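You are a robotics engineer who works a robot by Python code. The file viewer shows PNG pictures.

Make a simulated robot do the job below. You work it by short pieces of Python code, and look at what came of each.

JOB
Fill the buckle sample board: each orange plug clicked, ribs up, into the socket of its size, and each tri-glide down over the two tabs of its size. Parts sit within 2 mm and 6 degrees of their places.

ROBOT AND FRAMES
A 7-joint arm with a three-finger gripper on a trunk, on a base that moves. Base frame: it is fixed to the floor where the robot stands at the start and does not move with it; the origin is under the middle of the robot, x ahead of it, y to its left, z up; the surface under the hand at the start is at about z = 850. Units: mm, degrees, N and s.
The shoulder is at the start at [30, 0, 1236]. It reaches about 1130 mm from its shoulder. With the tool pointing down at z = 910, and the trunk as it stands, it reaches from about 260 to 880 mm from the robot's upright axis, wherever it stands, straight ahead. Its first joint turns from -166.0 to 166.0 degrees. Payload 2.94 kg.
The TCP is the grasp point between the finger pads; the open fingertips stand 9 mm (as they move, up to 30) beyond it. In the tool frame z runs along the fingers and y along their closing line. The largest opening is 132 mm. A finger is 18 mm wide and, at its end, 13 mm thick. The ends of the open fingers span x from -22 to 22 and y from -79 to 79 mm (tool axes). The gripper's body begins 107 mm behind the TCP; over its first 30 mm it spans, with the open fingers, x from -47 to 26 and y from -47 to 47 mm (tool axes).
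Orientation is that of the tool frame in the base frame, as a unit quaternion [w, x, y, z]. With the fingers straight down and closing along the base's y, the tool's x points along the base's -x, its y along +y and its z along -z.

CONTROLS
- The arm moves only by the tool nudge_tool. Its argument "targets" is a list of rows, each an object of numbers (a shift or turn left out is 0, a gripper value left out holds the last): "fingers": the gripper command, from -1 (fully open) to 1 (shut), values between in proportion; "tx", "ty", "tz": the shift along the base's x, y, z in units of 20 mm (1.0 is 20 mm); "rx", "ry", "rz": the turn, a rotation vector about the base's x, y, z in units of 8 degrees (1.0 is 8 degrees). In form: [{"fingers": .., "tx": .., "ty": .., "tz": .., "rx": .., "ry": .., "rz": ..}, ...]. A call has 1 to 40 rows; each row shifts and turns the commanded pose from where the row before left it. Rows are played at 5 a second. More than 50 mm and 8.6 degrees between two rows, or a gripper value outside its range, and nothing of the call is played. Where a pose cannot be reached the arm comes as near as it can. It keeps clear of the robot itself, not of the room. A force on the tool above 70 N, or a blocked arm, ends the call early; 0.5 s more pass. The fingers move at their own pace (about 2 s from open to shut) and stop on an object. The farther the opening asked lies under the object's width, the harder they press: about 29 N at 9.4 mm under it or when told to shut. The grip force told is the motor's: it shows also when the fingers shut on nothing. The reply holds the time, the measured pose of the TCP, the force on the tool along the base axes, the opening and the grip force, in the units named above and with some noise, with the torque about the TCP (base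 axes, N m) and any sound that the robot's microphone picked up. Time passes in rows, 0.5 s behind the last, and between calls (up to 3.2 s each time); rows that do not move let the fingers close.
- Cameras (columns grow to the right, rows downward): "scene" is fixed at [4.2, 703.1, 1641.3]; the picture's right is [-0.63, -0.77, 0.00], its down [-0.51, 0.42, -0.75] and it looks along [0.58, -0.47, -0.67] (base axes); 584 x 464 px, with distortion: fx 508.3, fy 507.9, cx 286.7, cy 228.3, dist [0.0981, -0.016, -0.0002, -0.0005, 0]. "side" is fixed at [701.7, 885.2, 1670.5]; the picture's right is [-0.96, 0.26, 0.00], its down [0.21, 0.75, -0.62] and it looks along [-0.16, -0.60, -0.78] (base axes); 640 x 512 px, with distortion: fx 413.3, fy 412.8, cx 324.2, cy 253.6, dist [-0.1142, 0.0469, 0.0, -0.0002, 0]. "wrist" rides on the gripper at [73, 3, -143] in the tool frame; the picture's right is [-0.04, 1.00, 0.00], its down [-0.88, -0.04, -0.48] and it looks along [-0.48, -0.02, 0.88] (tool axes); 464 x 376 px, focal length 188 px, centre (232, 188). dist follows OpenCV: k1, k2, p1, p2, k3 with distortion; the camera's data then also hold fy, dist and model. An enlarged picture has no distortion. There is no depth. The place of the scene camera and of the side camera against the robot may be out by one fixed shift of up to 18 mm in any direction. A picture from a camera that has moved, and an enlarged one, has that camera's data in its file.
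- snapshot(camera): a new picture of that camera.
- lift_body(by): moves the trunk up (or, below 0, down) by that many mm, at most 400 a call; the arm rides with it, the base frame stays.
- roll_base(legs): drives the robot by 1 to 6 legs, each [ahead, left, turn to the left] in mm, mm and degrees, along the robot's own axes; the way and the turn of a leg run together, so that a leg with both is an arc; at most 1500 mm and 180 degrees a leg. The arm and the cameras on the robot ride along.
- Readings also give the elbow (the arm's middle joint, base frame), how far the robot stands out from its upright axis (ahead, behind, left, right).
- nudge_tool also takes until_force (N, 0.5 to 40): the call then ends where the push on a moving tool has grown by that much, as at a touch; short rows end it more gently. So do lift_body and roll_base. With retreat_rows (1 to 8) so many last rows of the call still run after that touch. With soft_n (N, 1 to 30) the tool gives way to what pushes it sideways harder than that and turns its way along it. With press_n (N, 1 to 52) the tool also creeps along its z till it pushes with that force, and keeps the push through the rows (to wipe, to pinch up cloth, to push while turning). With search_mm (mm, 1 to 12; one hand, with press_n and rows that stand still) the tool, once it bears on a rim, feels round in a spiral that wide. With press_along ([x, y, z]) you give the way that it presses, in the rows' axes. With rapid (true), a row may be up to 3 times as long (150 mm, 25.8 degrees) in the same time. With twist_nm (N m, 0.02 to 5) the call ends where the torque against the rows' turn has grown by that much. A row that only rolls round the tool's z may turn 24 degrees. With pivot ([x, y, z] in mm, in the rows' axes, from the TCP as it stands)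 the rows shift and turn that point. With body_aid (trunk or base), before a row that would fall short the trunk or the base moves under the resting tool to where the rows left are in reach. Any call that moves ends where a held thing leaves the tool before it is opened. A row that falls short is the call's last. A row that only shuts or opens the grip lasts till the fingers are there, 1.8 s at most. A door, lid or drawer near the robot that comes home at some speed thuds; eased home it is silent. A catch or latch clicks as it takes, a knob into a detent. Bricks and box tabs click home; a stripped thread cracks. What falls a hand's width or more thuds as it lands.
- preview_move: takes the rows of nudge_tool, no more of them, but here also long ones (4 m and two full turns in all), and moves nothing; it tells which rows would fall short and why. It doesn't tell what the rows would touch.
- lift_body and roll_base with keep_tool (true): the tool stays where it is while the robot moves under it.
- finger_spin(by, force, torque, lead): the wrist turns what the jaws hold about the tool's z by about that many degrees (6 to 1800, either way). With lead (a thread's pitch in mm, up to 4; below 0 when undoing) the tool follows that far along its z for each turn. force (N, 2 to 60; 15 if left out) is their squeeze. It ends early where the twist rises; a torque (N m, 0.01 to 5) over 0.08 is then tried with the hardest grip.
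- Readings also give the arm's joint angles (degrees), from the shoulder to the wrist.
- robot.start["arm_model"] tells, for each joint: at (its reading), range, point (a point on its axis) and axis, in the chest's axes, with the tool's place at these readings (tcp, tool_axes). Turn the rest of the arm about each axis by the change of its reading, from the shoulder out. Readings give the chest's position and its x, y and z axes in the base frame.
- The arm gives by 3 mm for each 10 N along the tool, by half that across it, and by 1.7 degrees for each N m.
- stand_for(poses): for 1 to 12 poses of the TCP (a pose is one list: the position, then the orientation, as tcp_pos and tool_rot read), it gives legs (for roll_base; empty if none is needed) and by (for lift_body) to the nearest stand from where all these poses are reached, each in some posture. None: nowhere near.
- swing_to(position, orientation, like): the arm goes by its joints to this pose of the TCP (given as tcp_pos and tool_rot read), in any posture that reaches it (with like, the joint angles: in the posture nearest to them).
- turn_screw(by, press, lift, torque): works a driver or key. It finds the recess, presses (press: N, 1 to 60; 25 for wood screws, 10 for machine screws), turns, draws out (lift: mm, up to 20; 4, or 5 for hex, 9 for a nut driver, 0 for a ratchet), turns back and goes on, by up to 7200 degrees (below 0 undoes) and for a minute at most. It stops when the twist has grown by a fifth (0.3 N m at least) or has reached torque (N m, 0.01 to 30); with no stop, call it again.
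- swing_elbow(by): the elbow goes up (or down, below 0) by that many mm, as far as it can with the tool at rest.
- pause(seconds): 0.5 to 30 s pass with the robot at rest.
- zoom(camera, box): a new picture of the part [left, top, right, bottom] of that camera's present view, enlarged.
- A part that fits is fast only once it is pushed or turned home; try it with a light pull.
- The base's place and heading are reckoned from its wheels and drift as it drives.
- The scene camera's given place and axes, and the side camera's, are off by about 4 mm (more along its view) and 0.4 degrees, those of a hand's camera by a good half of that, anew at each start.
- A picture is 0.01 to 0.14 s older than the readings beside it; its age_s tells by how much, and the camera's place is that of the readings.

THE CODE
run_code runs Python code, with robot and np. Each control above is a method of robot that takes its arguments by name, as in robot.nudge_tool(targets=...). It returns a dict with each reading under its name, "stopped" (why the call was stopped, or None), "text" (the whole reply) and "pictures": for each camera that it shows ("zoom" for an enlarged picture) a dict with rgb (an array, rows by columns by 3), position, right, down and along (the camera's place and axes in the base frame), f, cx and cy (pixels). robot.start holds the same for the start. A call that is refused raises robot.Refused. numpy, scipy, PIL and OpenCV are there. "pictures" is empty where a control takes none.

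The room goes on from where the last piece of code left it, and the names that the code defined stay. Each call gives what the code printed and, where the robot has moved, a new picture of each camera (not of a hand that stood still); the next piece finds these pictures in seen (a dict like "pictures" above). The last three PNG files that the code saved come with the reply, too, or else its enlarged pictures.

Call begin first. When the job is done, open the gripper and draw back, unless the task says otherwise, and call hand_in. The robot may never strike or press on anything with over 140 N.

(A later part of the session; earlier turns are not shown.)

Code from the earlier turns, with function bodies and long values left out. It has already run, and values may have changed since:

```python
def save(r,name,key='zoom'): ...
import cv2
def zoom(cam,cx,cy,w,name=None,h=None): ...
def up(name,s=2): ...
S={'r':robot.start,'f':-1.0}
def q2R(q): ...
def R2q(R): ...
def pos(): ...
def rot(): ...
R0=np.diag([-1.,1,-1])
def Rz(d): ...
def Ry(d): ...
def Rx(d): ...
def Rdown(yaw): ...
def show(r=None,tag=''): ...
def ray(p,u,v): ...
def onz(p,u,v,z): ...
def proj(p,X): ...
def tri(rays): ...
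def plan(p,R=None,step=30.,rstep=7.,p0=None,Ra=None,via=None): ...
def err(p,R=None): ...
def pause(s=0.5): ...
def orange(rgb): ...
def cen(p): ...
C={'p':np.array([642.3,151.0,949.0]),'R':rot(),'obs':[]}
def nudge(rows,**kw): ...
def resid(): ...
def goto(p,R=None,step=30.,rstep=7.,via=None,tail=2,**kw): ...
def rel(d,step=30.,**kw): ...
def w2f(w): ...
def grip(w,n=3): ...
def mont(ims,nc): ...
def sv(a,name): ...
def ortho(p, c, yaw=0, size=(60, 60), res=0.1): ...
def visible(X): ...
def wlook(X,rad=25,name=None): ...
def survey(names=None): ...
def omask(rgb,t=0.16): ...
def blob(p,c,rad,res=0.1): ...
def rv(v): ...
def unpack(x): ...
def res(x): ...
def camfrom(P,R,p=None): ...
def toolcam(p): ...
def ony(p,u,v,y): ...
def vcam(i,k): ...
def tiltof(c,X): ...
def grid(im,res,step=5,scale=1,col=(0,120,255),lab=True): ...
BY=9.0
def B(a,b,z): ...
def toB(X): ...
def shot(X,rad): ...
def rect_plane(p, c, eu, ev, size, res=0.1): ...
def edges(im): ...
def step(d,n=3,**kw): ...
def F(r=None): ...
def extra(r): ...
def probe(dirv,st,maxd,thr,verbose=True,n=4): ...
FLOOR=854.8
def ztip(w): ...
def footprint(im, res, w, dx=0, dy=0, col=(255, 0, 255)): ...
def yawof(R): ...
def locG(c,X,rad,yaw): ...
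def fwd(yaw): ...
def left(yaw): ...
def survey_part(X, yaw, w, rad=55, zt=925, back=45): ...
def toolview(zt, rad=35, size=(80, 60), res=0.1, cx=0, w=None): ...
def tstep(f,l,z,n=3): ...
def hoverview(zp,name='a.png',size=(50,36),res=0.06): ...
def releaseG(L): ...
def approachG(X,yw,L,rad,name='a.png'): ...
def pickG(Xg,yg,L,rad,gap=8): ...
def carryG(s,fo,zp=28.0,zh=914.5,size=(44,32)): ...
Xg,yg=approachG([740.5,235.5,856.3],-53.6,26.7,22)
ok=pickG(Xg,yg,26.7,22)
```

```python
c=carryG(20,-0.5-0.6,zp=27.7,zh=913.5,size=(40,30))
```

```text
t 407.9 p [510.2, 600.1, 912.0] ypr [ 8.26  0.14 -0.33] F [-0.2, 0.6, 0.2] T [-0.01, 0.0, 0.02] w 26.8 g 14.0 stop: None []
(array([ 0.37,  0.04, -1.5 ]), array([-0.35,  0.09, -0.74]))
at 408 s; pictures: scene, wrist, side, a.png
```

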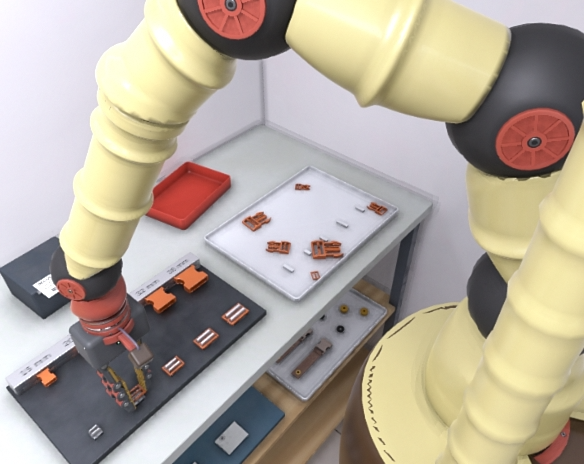

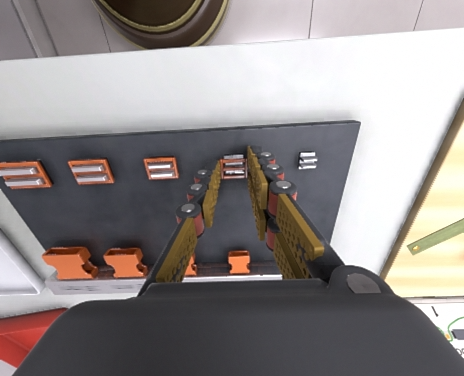

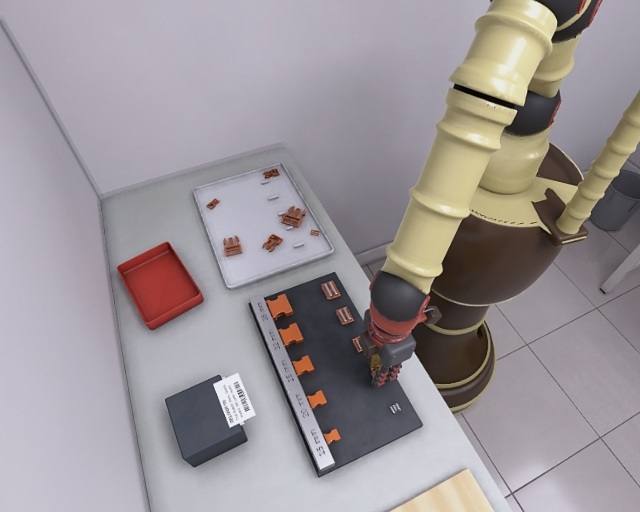

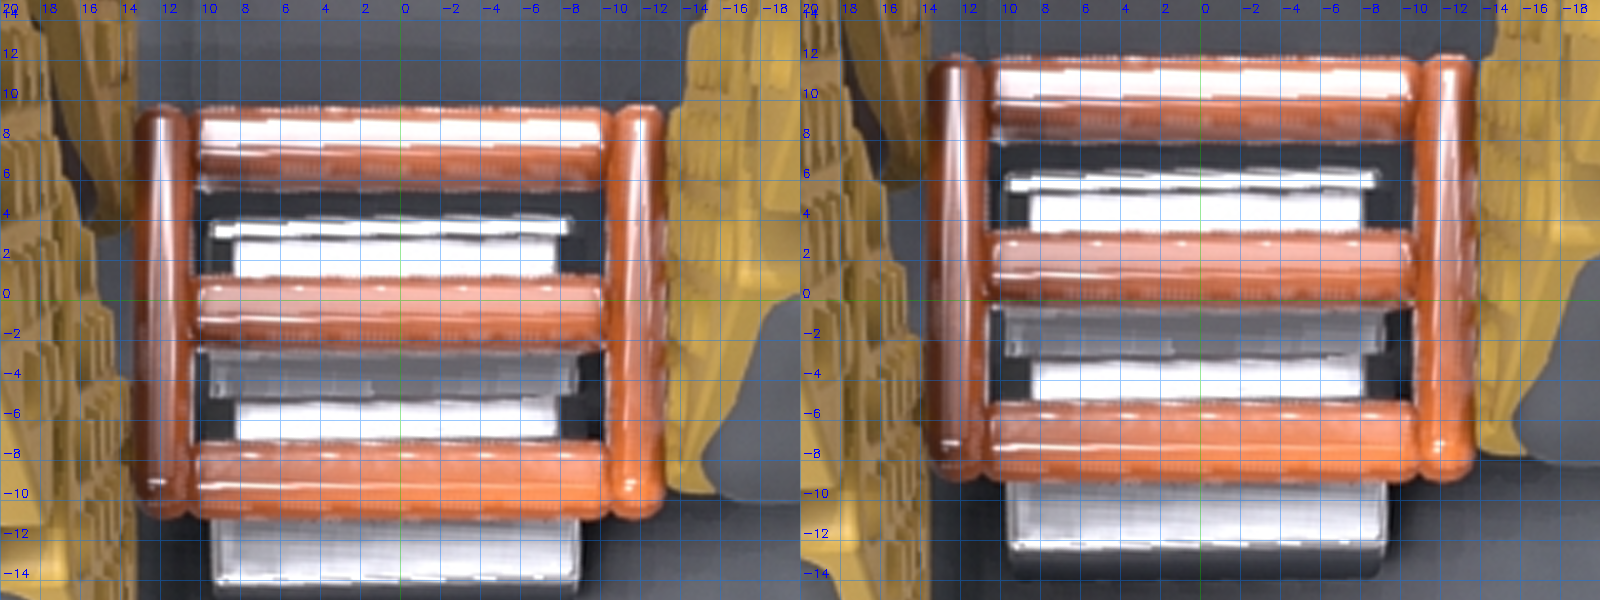

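```python
tstep(0.5,0.1,-1.5)
lg=probe([0,0,-1],1.0,13,2.5,n=3)
c=hoverview(27.7,size=(40,30),res=0.06)
zoom('scene',137,385,97,'b.png')
```

```text
cmd [510.31 600.23 911.  ] read [509.8 602.1 909. ] F [-0.39  0.04 -0.13] []
  cmd [510.31 600.23 910.  ] read [509.8 602.1 909. ] F [-0.21  0.1  -0.23] []
  cmd [510.31 600.23 909.  ] read [509.4 600.9 907.7] F [ 0.13 -0.19 -0.39] []
  cmd [510.31 600.23 908.  ] read [509.1 600.6 906.6] F [-0.05 -0.36 -0.14] []
  cmd [510.31 600.23 907.  ] read [509.5 602.  907.1] F [-0.36 -0.01 -0.03] []
  cmd [510.31 600.23 906.  ] read [509.  600.2 905.4] F [-0.49 -0.14 -0.28] []
  cmd [510.31 600.23 905.  ] read [509.6 600.9 904. ] F [-0.46 -0.17 -0.28] []
  cmd [510.31 600.23 904.  ] read [509.7 600.9 903.4] F [-1.04 -0.07  0.01] []
  cmd [510.31 600.23 903.  ] read [510.1 600.8 902. ] F [-1.09  0.06  0.28] []
  cmd [510.31 600.23 902.  ] read [510.1 600.9 902. ] F [-1.21 -0.41  2.05] []
  cmd [510.31 600.23 901.  ] read [510.1 600.9 901.8] F [-2.27 -0.92  4.73] []
at 420 s; pictures: scene, wrist, side, a.png, b.png
```

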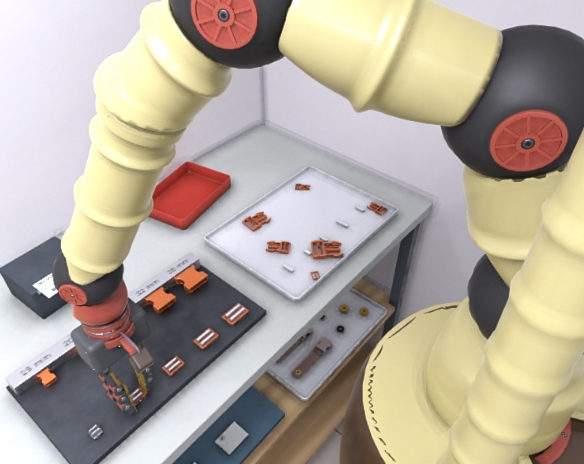

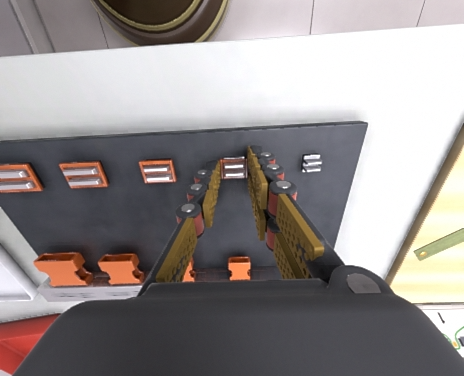

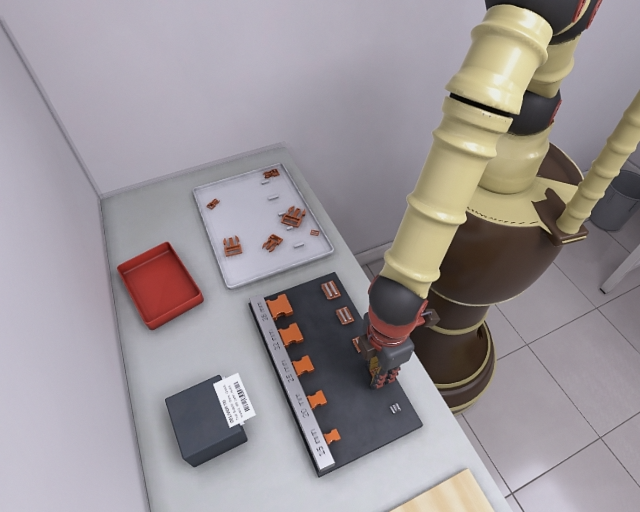

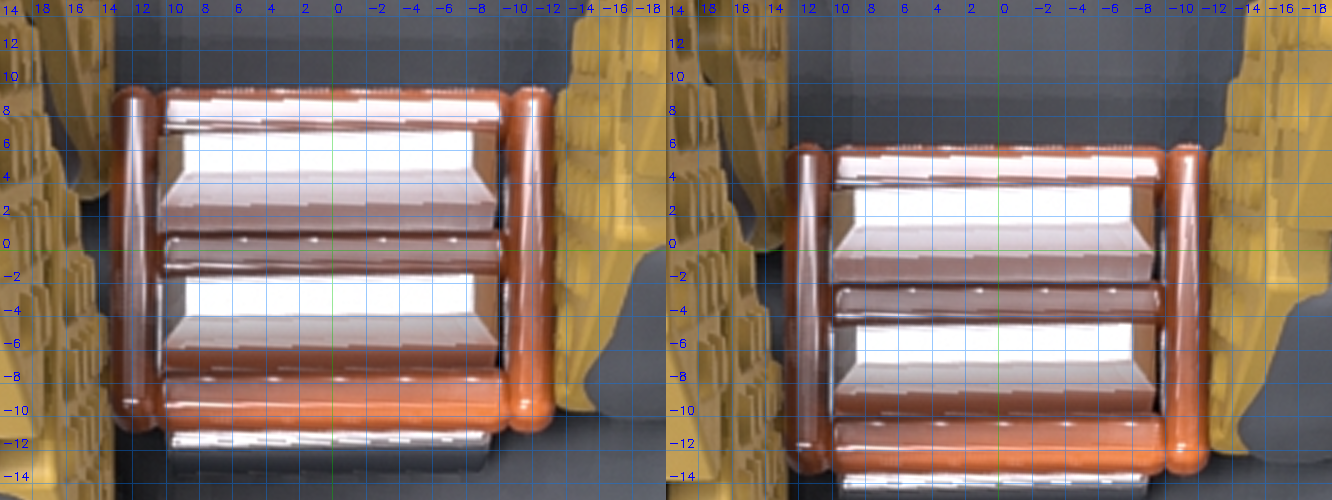

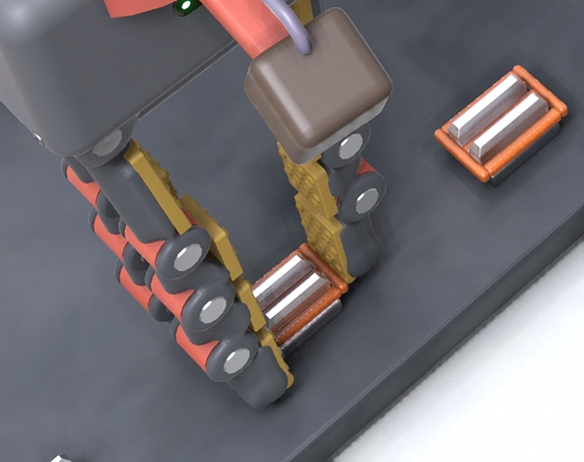

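```python
tstep(-0.6,-0.2,0.6); tstep(0,0,0.7); grip(35,5); show()
c=hoverview(27.7,size=(40,30),res=0.06)
rel([0,0,25],step=5); rel([0,0,40])
goto(B(-60,-140,990),Rdown(BY))
zoom('scene',155,380,97,'b.png'); up('b.png')
```

```text
t 423.1 p [508.7, 601.9, 901.4] ypr [ 8.83  0.25 -0.33] F [0.3, 0.4, -0.6] T [0.0, 0.02, 0.03] w 34.6 g 0.1 stop: None []
at 428 s; pictures: scene, wrist, side, a.png, b.png
```

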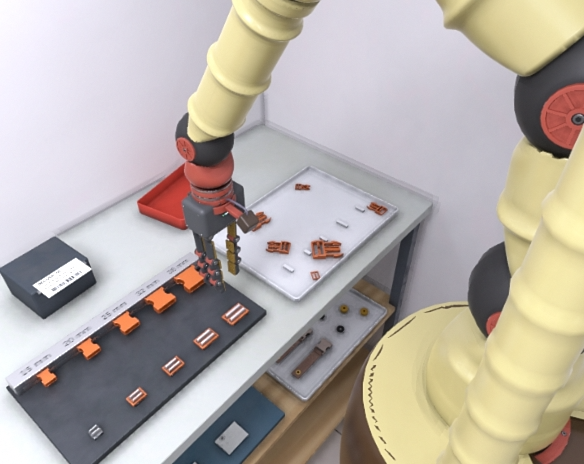

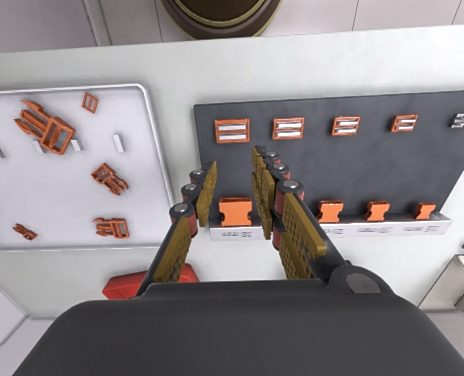

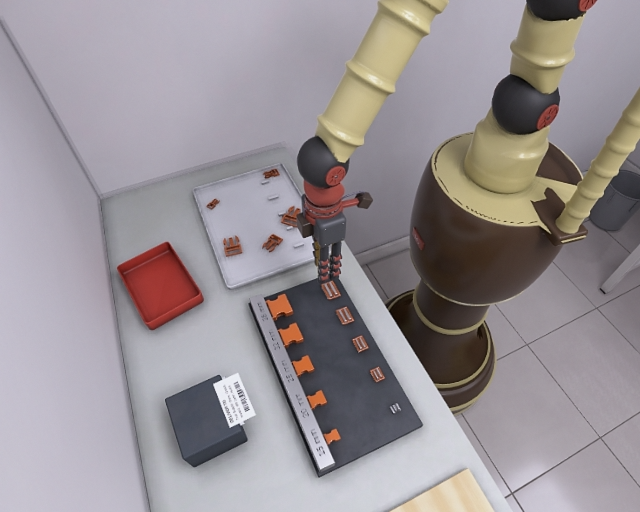

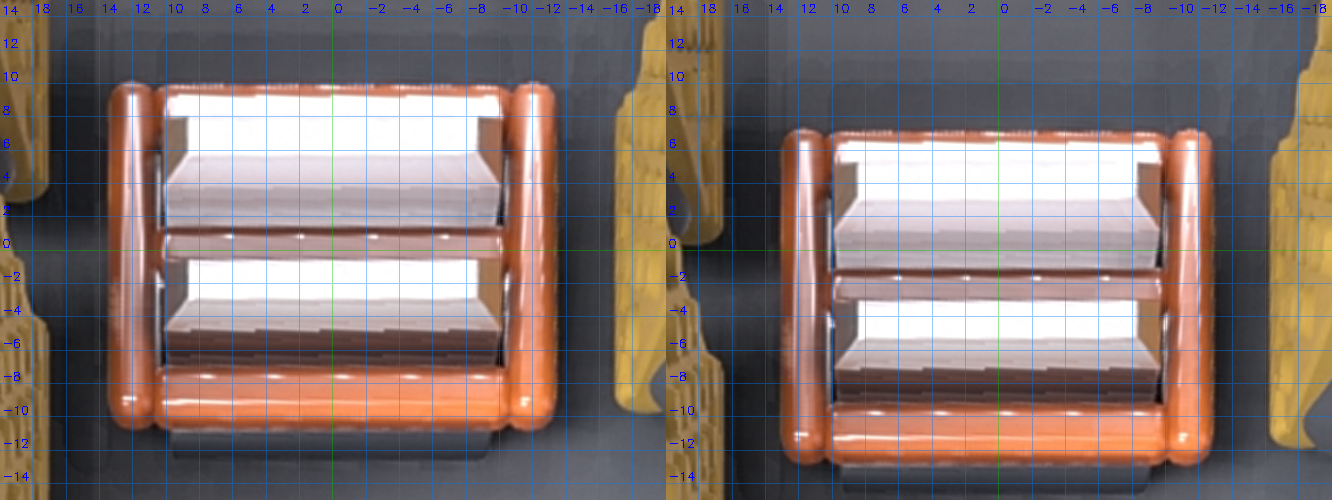

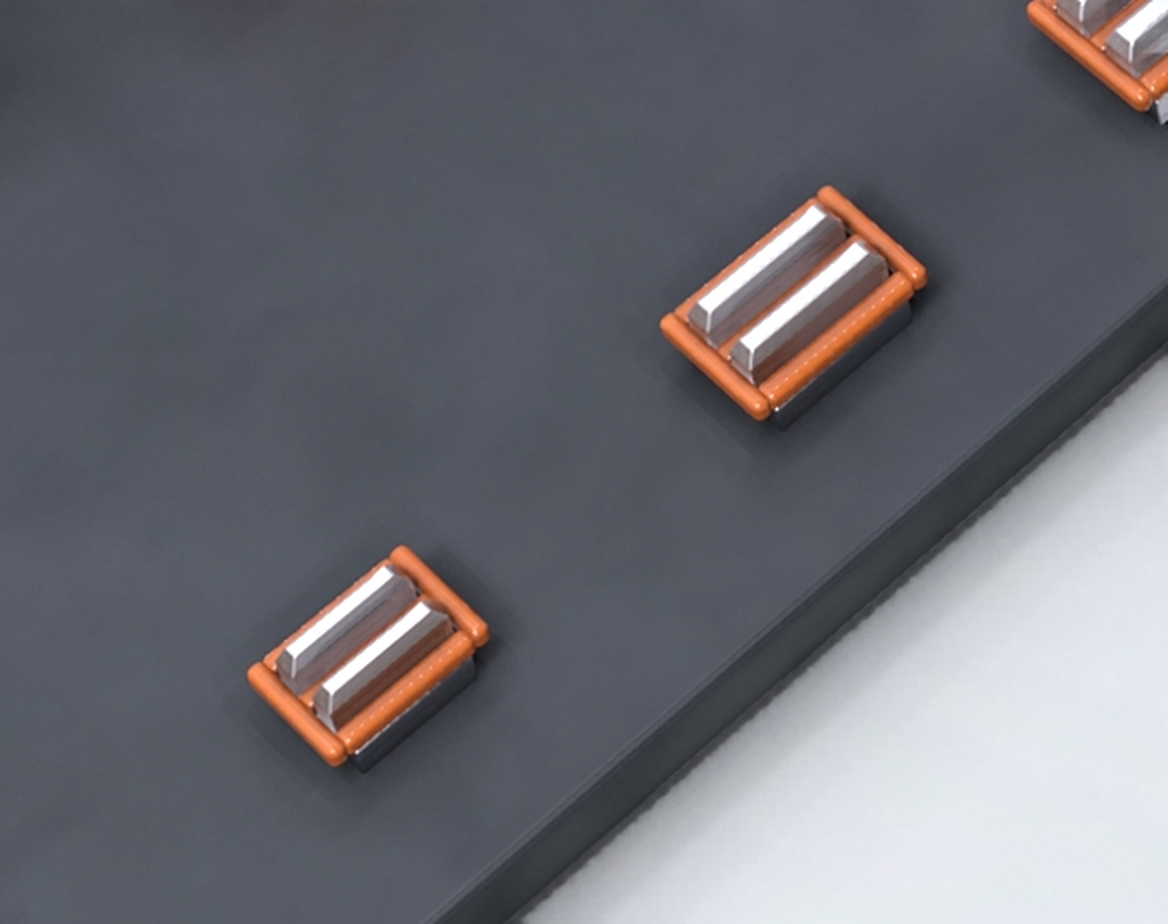

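```python
Xg,yg=approachG([533.3,182.0,856.3],62.9,21.5,19)
goto([600,180,925],Rdown(9)); pause(0.6)
v1=shot([530,180,858],45)
im=grid(ortho(v1,Xg,9,(100,80),0.1)[0],0.1,5); sv(im,'b.png')
goto([610,-85,925]+fwd(9)*60,Rdown(9)); pause(0.6)
v2=shot([600,-80,858],55)
im=grid(ortho(v2,[601.5,-78.2,858],7.1,(110,110),0.11)[0],0.11,5); sv(im,'c.png')
```

```text
[534.26 182.54 856.3 ] 63.049999999999535 [16.66 21.69] False (array([-2.5 ,  0.24, -0.2 ]), array([-0.33, -0.34, -0.23]))
at 441 s; pictures: scene, wrist, side, a.png, b.png, c.png
```

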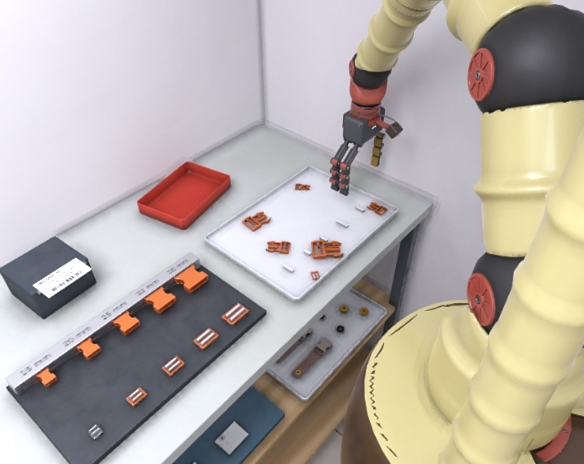

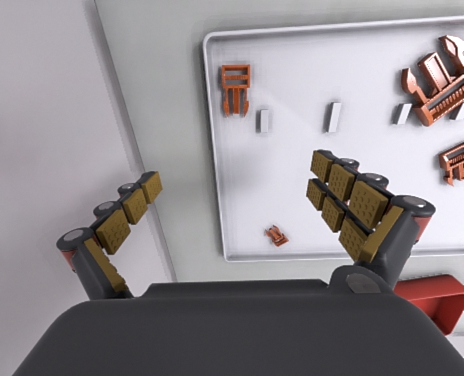

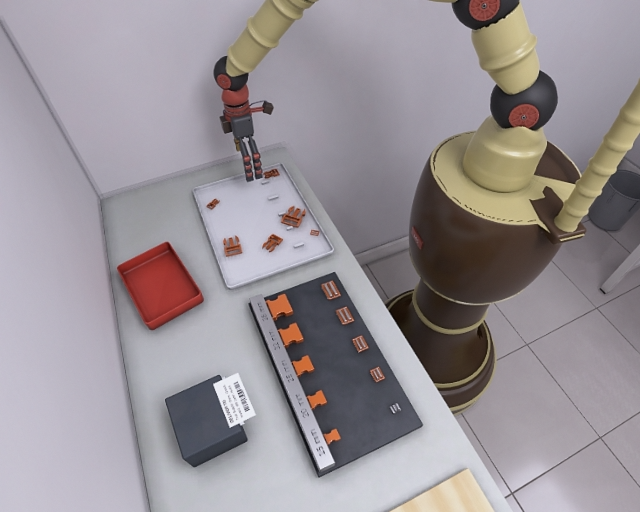

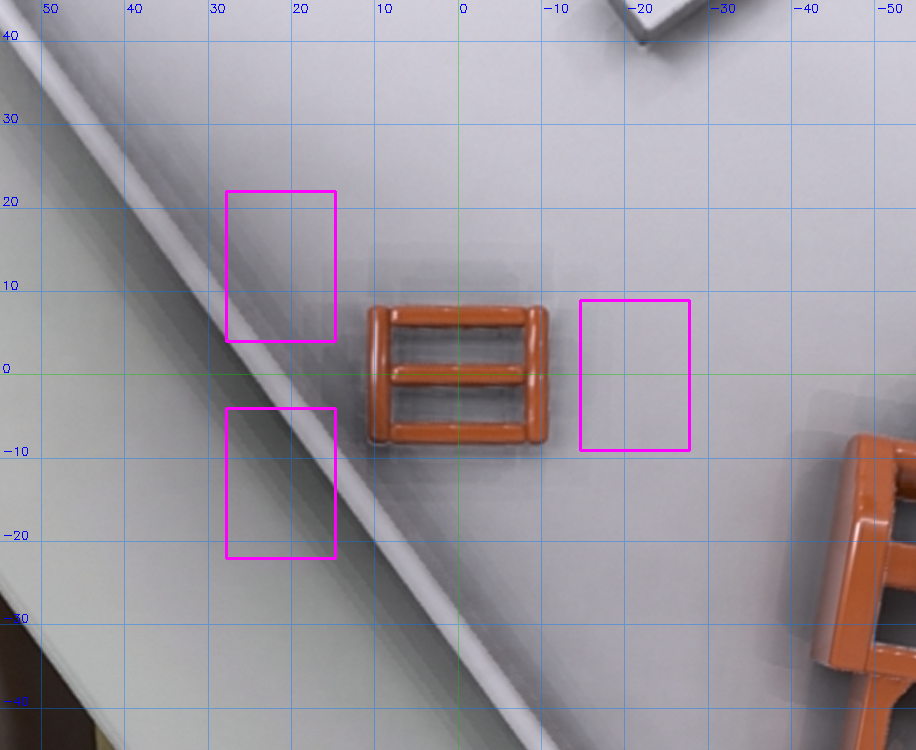

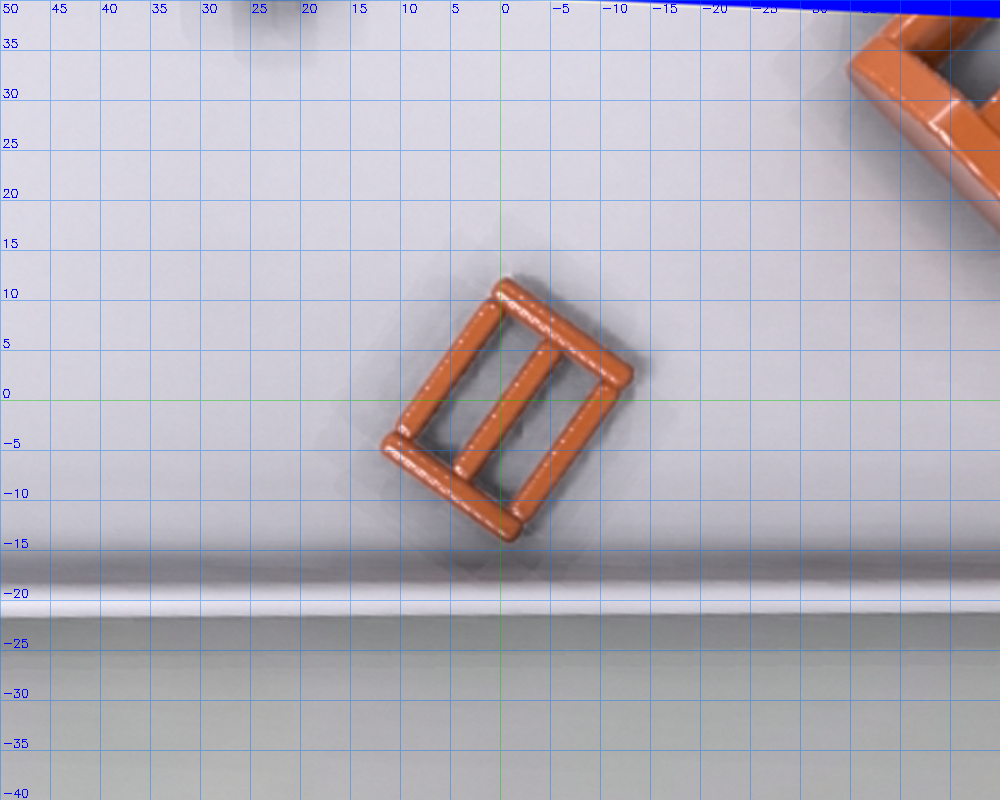

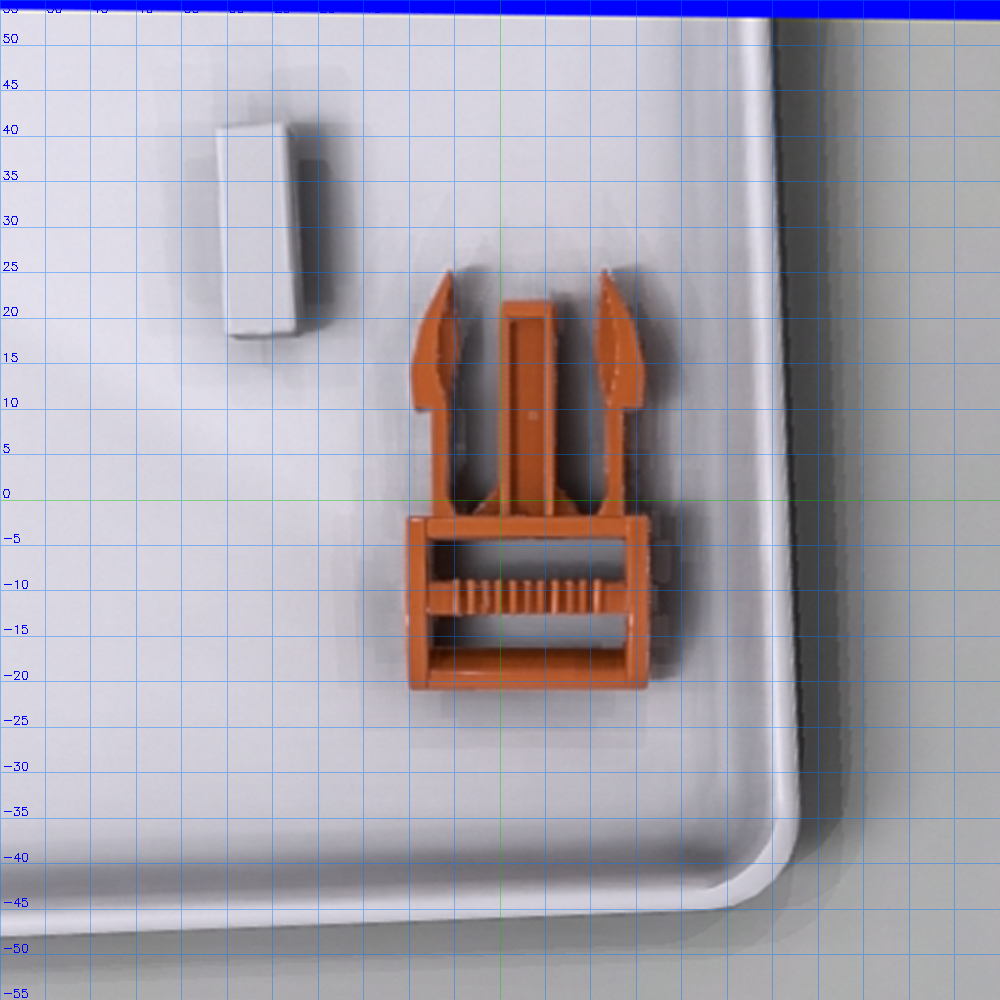

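```python
PD={38:dict(W=49.5,L=27.5,Lp=39.5,H=14.0),32:dict(W=41.7,L=25.0,Lp=35.0,H=12.3),25:dict(W=32.7,L=21.5,Lp=30.5,H=10.6),20:dict(W=26.2,L=18.7,Lp=26.8,H=9.3),15:dict(W=19.6,L=15.6,Lp=22.4,H=8.0)}
def locP(c,X,yaw,s,res=0.1):
    # X: rough centre of the body at the plane of interest. returns body centre, yaw, extents
    d=PD[s]; X=np.asarray(X,float)
    mid=X+fwd(yaw)*d['Lp']/2
    b=blob(c,mid,(d['L']+d['Lp'])*0.55,res); P=b['pts'][:,:2]
    hull=cv2.convexHull(P.astype(np.float32))[:,0]
    sub=P[::7]
    from scipy.spatial import cKDTree
    T=cKDTree(P)
    def cost(x):
        n=left(x[0])[:2]; o=mid[:2]+n*x[1]
        Q=sub-2*np.outer((sub-o)@n,n)
        return np.mean(np.minimum(T.query(Q)[0],2.0))
    from scipy.optimize import minimize
    l0=(P.mean(0)-mid[:2])@left(yaw)[:2]
    r=minimize(cost,[yaw,l0],method='Nelder-Mead',options=dict(initial_simplex=[[yaw,l0],[yaw+2,l0],[yaw,l0+0.5]],xatol=0.02,fatol=1e-4))
    y,l=r.x; o=mid+left(y)*l
    f=(P-o[:2])@fwd(y)[:2]; q=(P-o[:2])@left(y)[:2]
    tip,rear=f.max(),f.min()
    cen=o+fwd(y)*((tip+rear)/2-d['Lp']/2)
    return cen,y,np.array([tip-rear,q.max()-q.min(),r.fun]),b['cut']
def approachP(X,yw,s,gap=8,name='a.png',dl=0,df=0):
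    d=PD[s]; X=np.array([X[0],X[1],FLOOR+d['H']/2])
    goto([X[0],X[1],970],Rdown(yw)); grip(132,1)
    wide=survey_part(X,yw,50,rad=60,back=65); c=shot(X+fwd(yw)*d['Lp']/2,(d['L']+d['Lp'])*0.62)
    Xp,yp,e,cut=locP(c,X,yw,s); print(Xp,yp,e,cut,resid())
    im=footprint(grid(ortho(wide,Xp,yp,(120,110),0.12)[0],0.12,5),0.12,d['W']+gap,df,dl); sv(im,name)
    S['wide']=wide
    return Xp,yp
Xp,yp=approachP([751.5,188],-88,32)
```

```text
[747.65 187.97 860.95] -86.8783888220787 [60.91 42.64  0.04] False (array([-0.17, -0.04, -1.3 ]), array([ 0.07,  0.41, -0.38]))
at 448 s; pictures: scene, wrist, side, a.png
```

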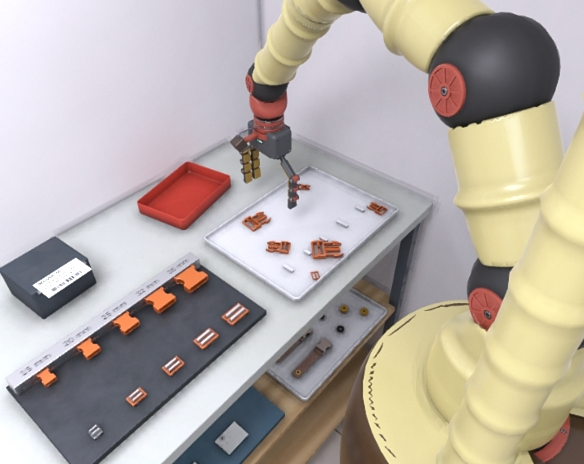

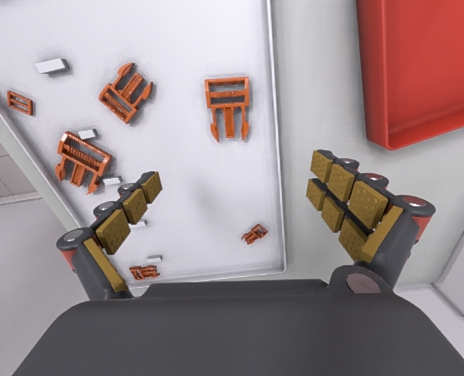

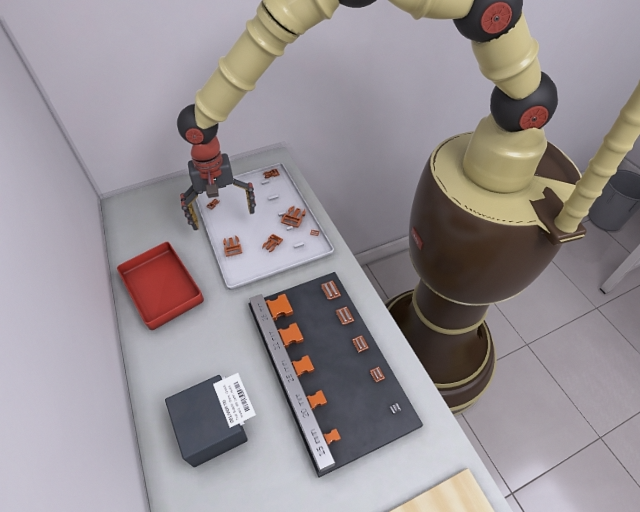

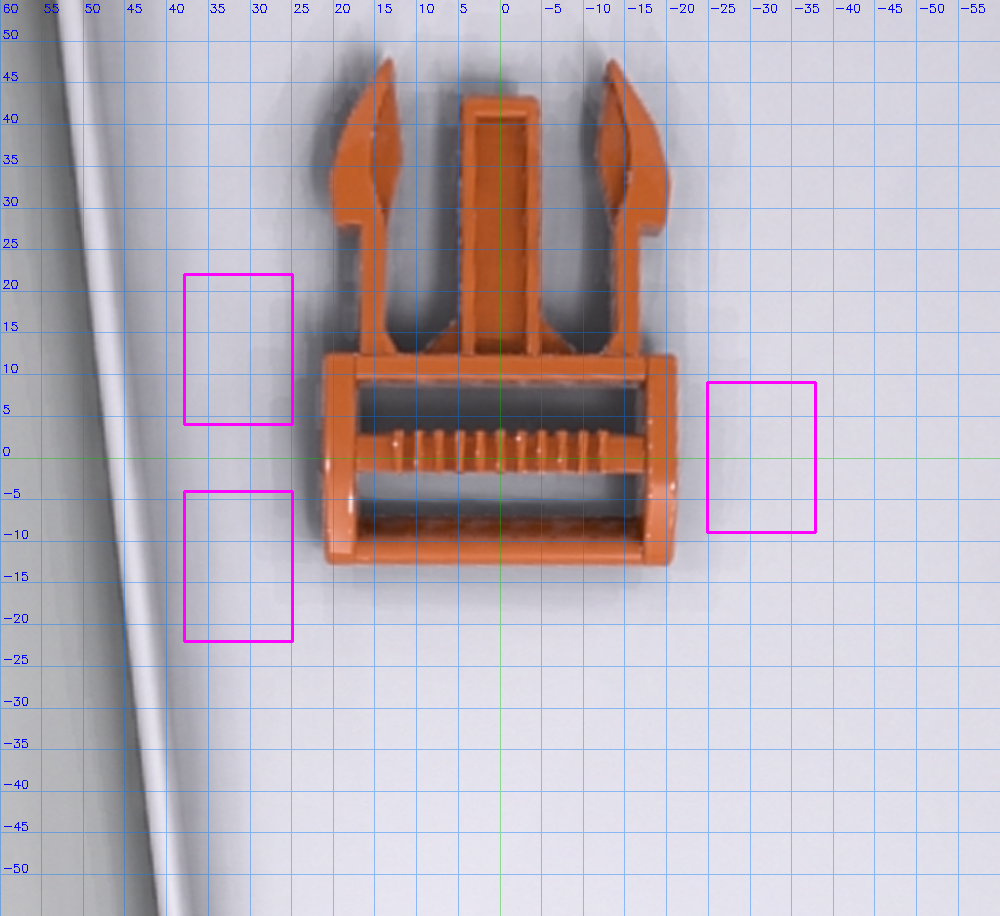

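```python
def omask(rgb,t=0.16):
    a=cv2.GaussianBlur(rgb.astype(np.float32),(0,0),0.8)
    return ((a[...,0]-a[...,2])/(a[...,0]+a[...,2]+20)>t)&((a[...,0]-a[...,1])>0.42*(a[...,0]-a[...,2]))
def plugview(s,h,w=None,name='a.png',fo=0):
    d=PD[s]; T=d['L']+d['Lp']
    c,im,p=toolview(h,T*0.62,cx=d['Lp']/2)
    o,y,e,cut=locP(c,[fo,0,-h],0,s)
    if name:
        res=0.09; im=grid(ortho(c,[15,0,-h],0,(d['W']+30,T+26),res)[0],res,5)
        if w: footprint(im,res,w,-15)
        sv(im,name)
    return o,y,e,c
s=32; d=PD[s]; w=d['W']+7.5
goto(np.r_[Xp[:2],925],Rdown(yp)); grip(w,3)
goto(np.r_[Xp[:2],903],Rdown(yp),step=8); pause(0.6)
o,y,e,c=plugview(s,C['p'][2]-FLOOR-d['H']/2,w); print(o,y,e)
```

```text
[ -1.     0.4  -42.05] 0.00010463176295161247 [62.2 42.5  0. ]
at 453 s; pictures: scene, wrist, side, a.png
```

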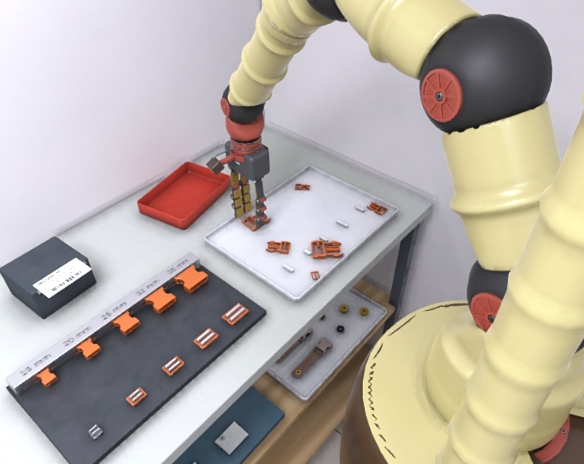

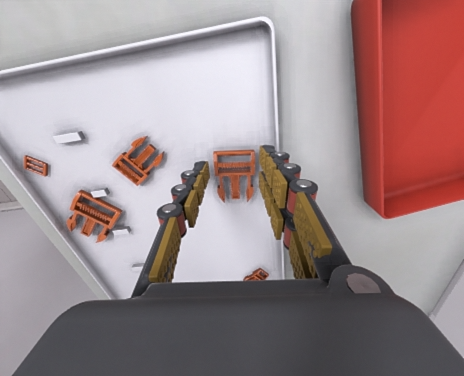

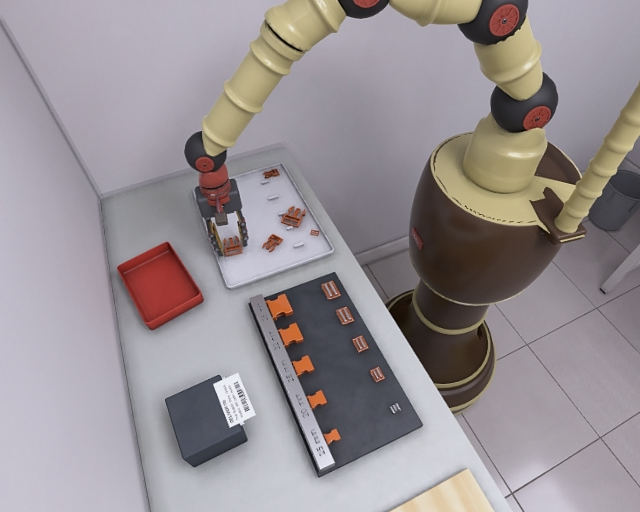

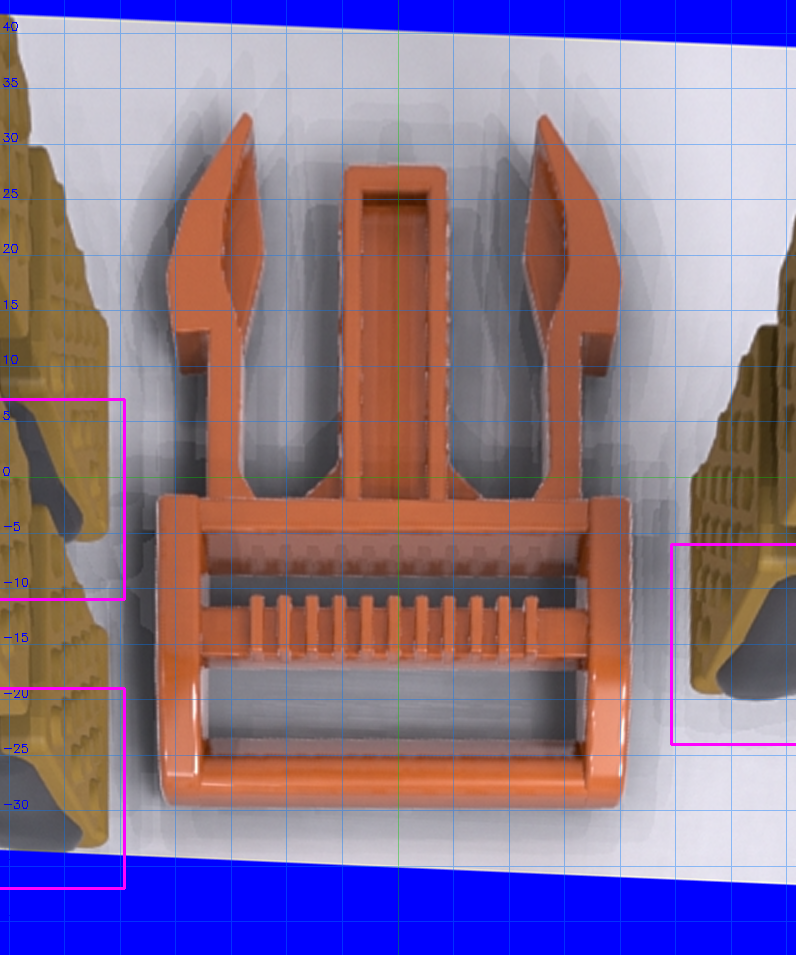

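```python
tstep(-2.5,-0.2,-3)
lg=probe([0,0,-1],2.0,12,1.2,n=3)
if C['p'][2]<888.5: lg=probe([0,0,-1],0.7,4.2,1.2,n=3)
o,y,e,c=plugview(s,C['p'][2]-FLOOR-d['H']/2,w); print(o,y,e)
```

```text
cmd [747.31 190.45 898.  ] read [747.5 190.3 895.9] F [-0.12 -0.22 -0.17] []
  cmd [747.31 190.45 896.  ] read [747.4 190.3 895.3] F [-0.38 -0.11 -0.55] []
  cmd [747.31 190.45 894.  ] read [748.7 190.8 892.4] F [ 0.3   0.   -0.29] []
  cmd [747.31 190.45 892.  ] read [747.5 191.  889.7] F [-0.02 -0.07  0.05] []
  cmd [747.31 190.45 890.  ] read [746.7 191.9 889.2] F [-0.09 -0.15 -0.17] []
  cmd [747.31 190.45 888.  ] read [748.9 191.  887.1] F [ 0.11 -0.26 -0.41] []
  cmd [747.31 190.45 887.3 ] read [748.6 190.7 886. ] F [-0.21 -0.19 -0.09] []
  cmd [747.31 190.45 886.6 ] read [749.3 190.1 885.1] F [ 0.23  0.04 -0.19] []
  cmd [747.31 190.45 885.9 ] read [747.1 190.9 884.4] F [-0.22  0.07  0.03] []
  cmd [747.31 190.45 885.2 ] read [746.9 190.9 884.1] F [ 0.42 -0.29  0.77] []
  cmd [747.31 190.45 884.5 ] read [746.9 190.9 884. ] F [ 0.42 -0.17  1.79] []
[  0.65   0.8  -23.55] -0.00013329088687896729 [62.1 42.9  0. ]
at 465 s; pictures: scene, wrist, side, a.png
```

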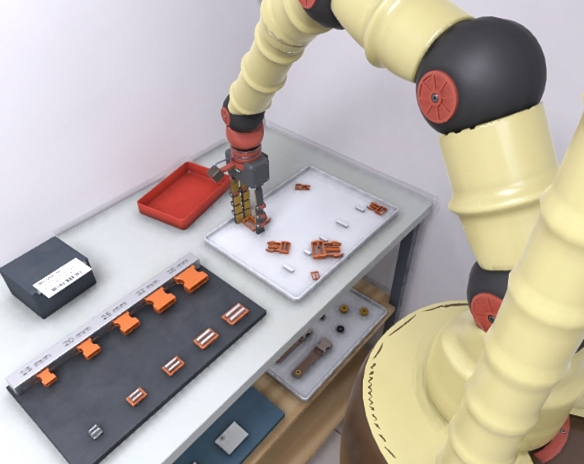

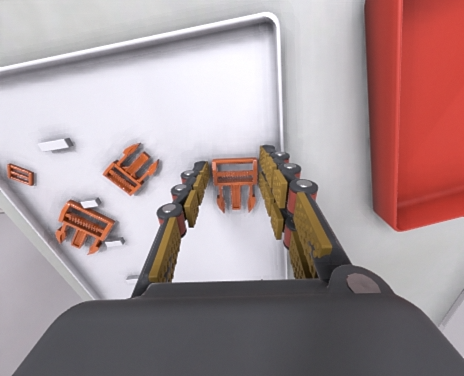

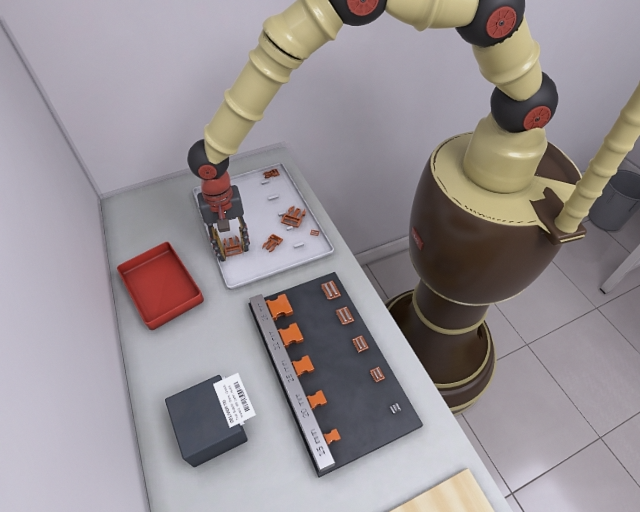

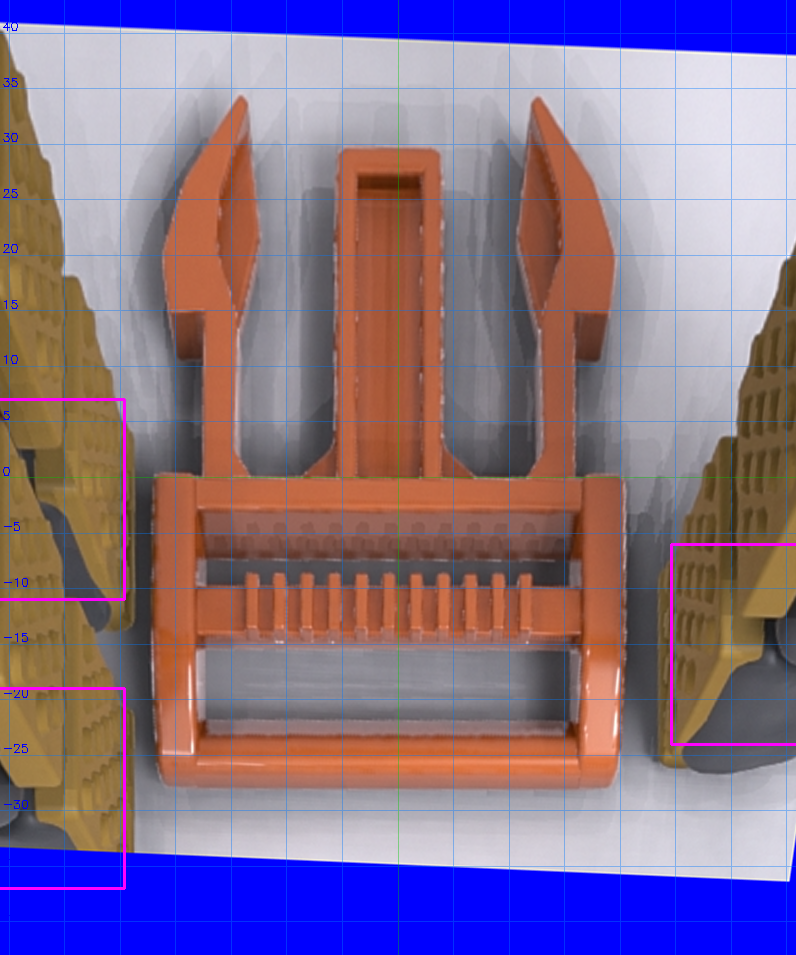

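```python
grip(d['W']+1.5,3); show()
grip(d['W']-8,5); show()
rel([0,0,20],step=3); show()
o,y,e,c=plugview(s,29.8-d['H']/2); print(o,y,e); inhand=c
```

```text
t 466.7 p [746.6, 191.0, 884.1] ypr [-87.41  -0.08  -0.08] F [0.6, 0.6, 2.4] T [0.04, -0.11, -0.02] w 43.1 g 0.8 stop: None []
 t 468.5 p [747.5, 190.6, 883.5] ypr [-87.41  -0.08   0.08] F [-0.6, 1.4, 3.4] T [0.02, -0.07, 0.02] w 42.0 g 22.8 stop: None []
 t 470.4 p [747.2, 191.2, 902.2] ypr [-87.41  -0.08  -0.08] F [-0.8, -0.7, -0.2] T [0.01, -0.01, 0.02] w 42.0 g 22.1 stop: None []
[ -1.95  -0.05 -23.65] 1.8889084458351135e-05 [67.9  49.3   0.04]
at 470 s; pictures: scene, wrist, side, a.png
```

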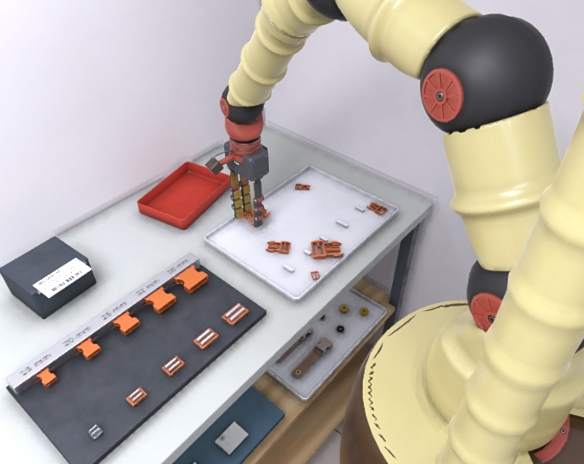

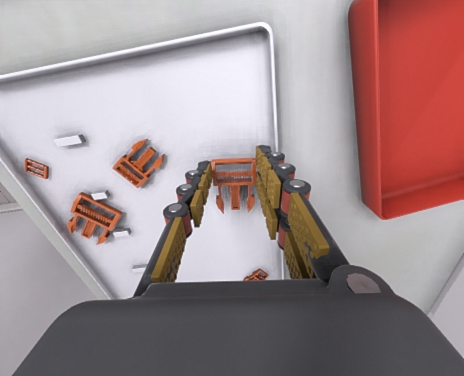

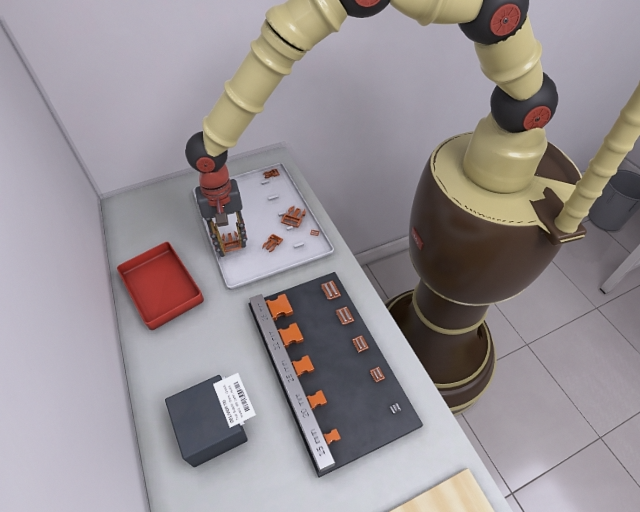

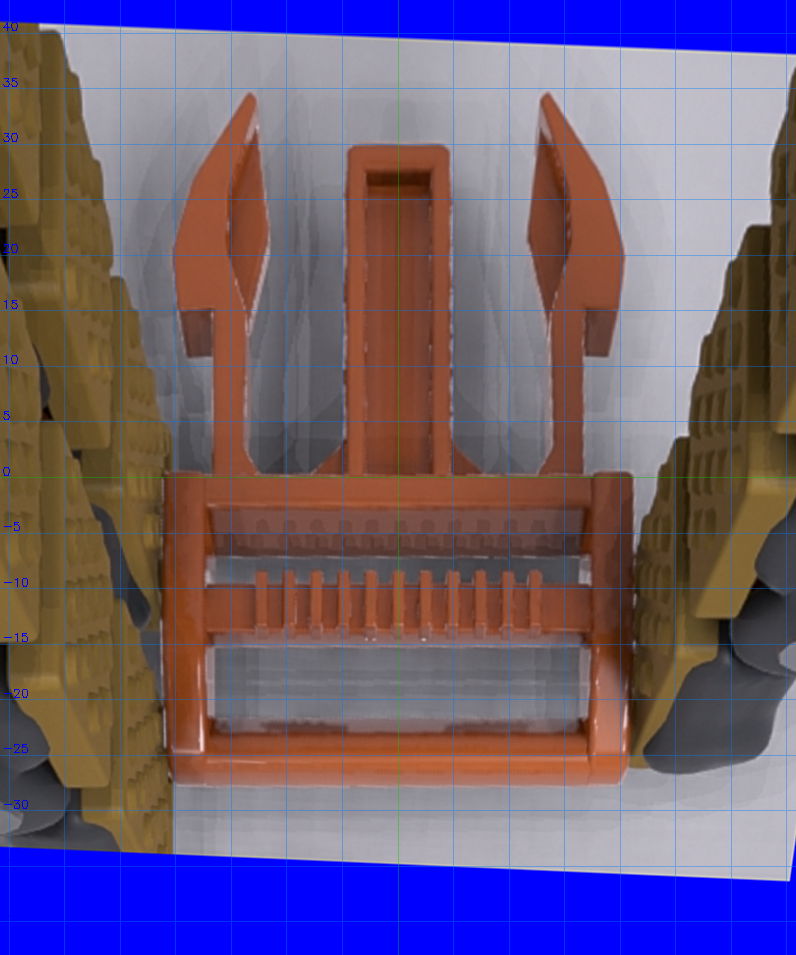

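```python
SM={38:(24.2,-140.6),32:(28.7,-66.0),25:(33.7,8.6),20:(38,83.5),15:(42.6,158.6)}
ZS=883.6
def fixedpx(cam,X):
    p=robot.start['pictures'][cam]; X=np.asarray(X,float)-p['position']; z=X@p['along']; x=X@p['right']/z; y=X@p['down']/z
    r2=x*x+y*y; k=1+p['dist'][0]*r2+p['dist'][1]*r2*r2
    return p['cx']+p['f']*x*k,p['cy']+p['fy']*y*k
def fz(cam,X,name=None,s=2):
    u,v=fixedpx(cam,X); w=97 if cam=='scene' else 106; W,H=(584,464) if cam=='scene' else (640,512); h=w*H/W
    u=np.clip(u,w/2,W-w/2); v=np.clip(v,h/2,H-h/2)
    p=zoom(cam,u,v,w,name)
    if name and s!=1: up(name,s)
    return p
def mouthview(s,ftip,name='a.png',span=None):
    d=PD[s]; h=29.8-d['H']   # plane of the plug's top
    p=wlook(C['p']+C['R']@np.array([-ftip,0,h+3]),max(20,d['W']*0.7)); c=camfrom(np.zeros(3),R0,p)
    res=0.06 if s>25 else 0.045
    im=grid(ortho(c,[ftip,0,-h],0,(d['W']+14,span or d['W']*0.6+22),res)[0],res,2); sv(im,name); return c
rel([0,0,50])
goto(B(SM[s][0]-47-8,SM[s][1],960),Rdown(BY))
goto(B(SM[s][0]-47-8,SM[s][1],ZS+29.8-d['H']/2),Rdown(BY),step=10)
tstep(3,0,0); show(); print(resid())
c=mouthview(s,47)
fz('scene',B(SM[s][0],SM[s][1],884),'b.png'); fz('side',B(SM[s][0],SM[s][1],884),'c.png')
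```

```text
t 478.2 p [588.1, 461.6, 906.1] ypr [ 8.6   0.14 -0.33] F [0.4, -0.3, -0.8] T [0.03, 0.0, 0.0] w 42.0 g 22.1 stop: None []
(array([ 0.79,  0.43, -1.15]), array([-0.35,  0.09, -0.4 ]))
at 478 s; pictures: scene, wrist, side, a.png, b.png, c.png
```

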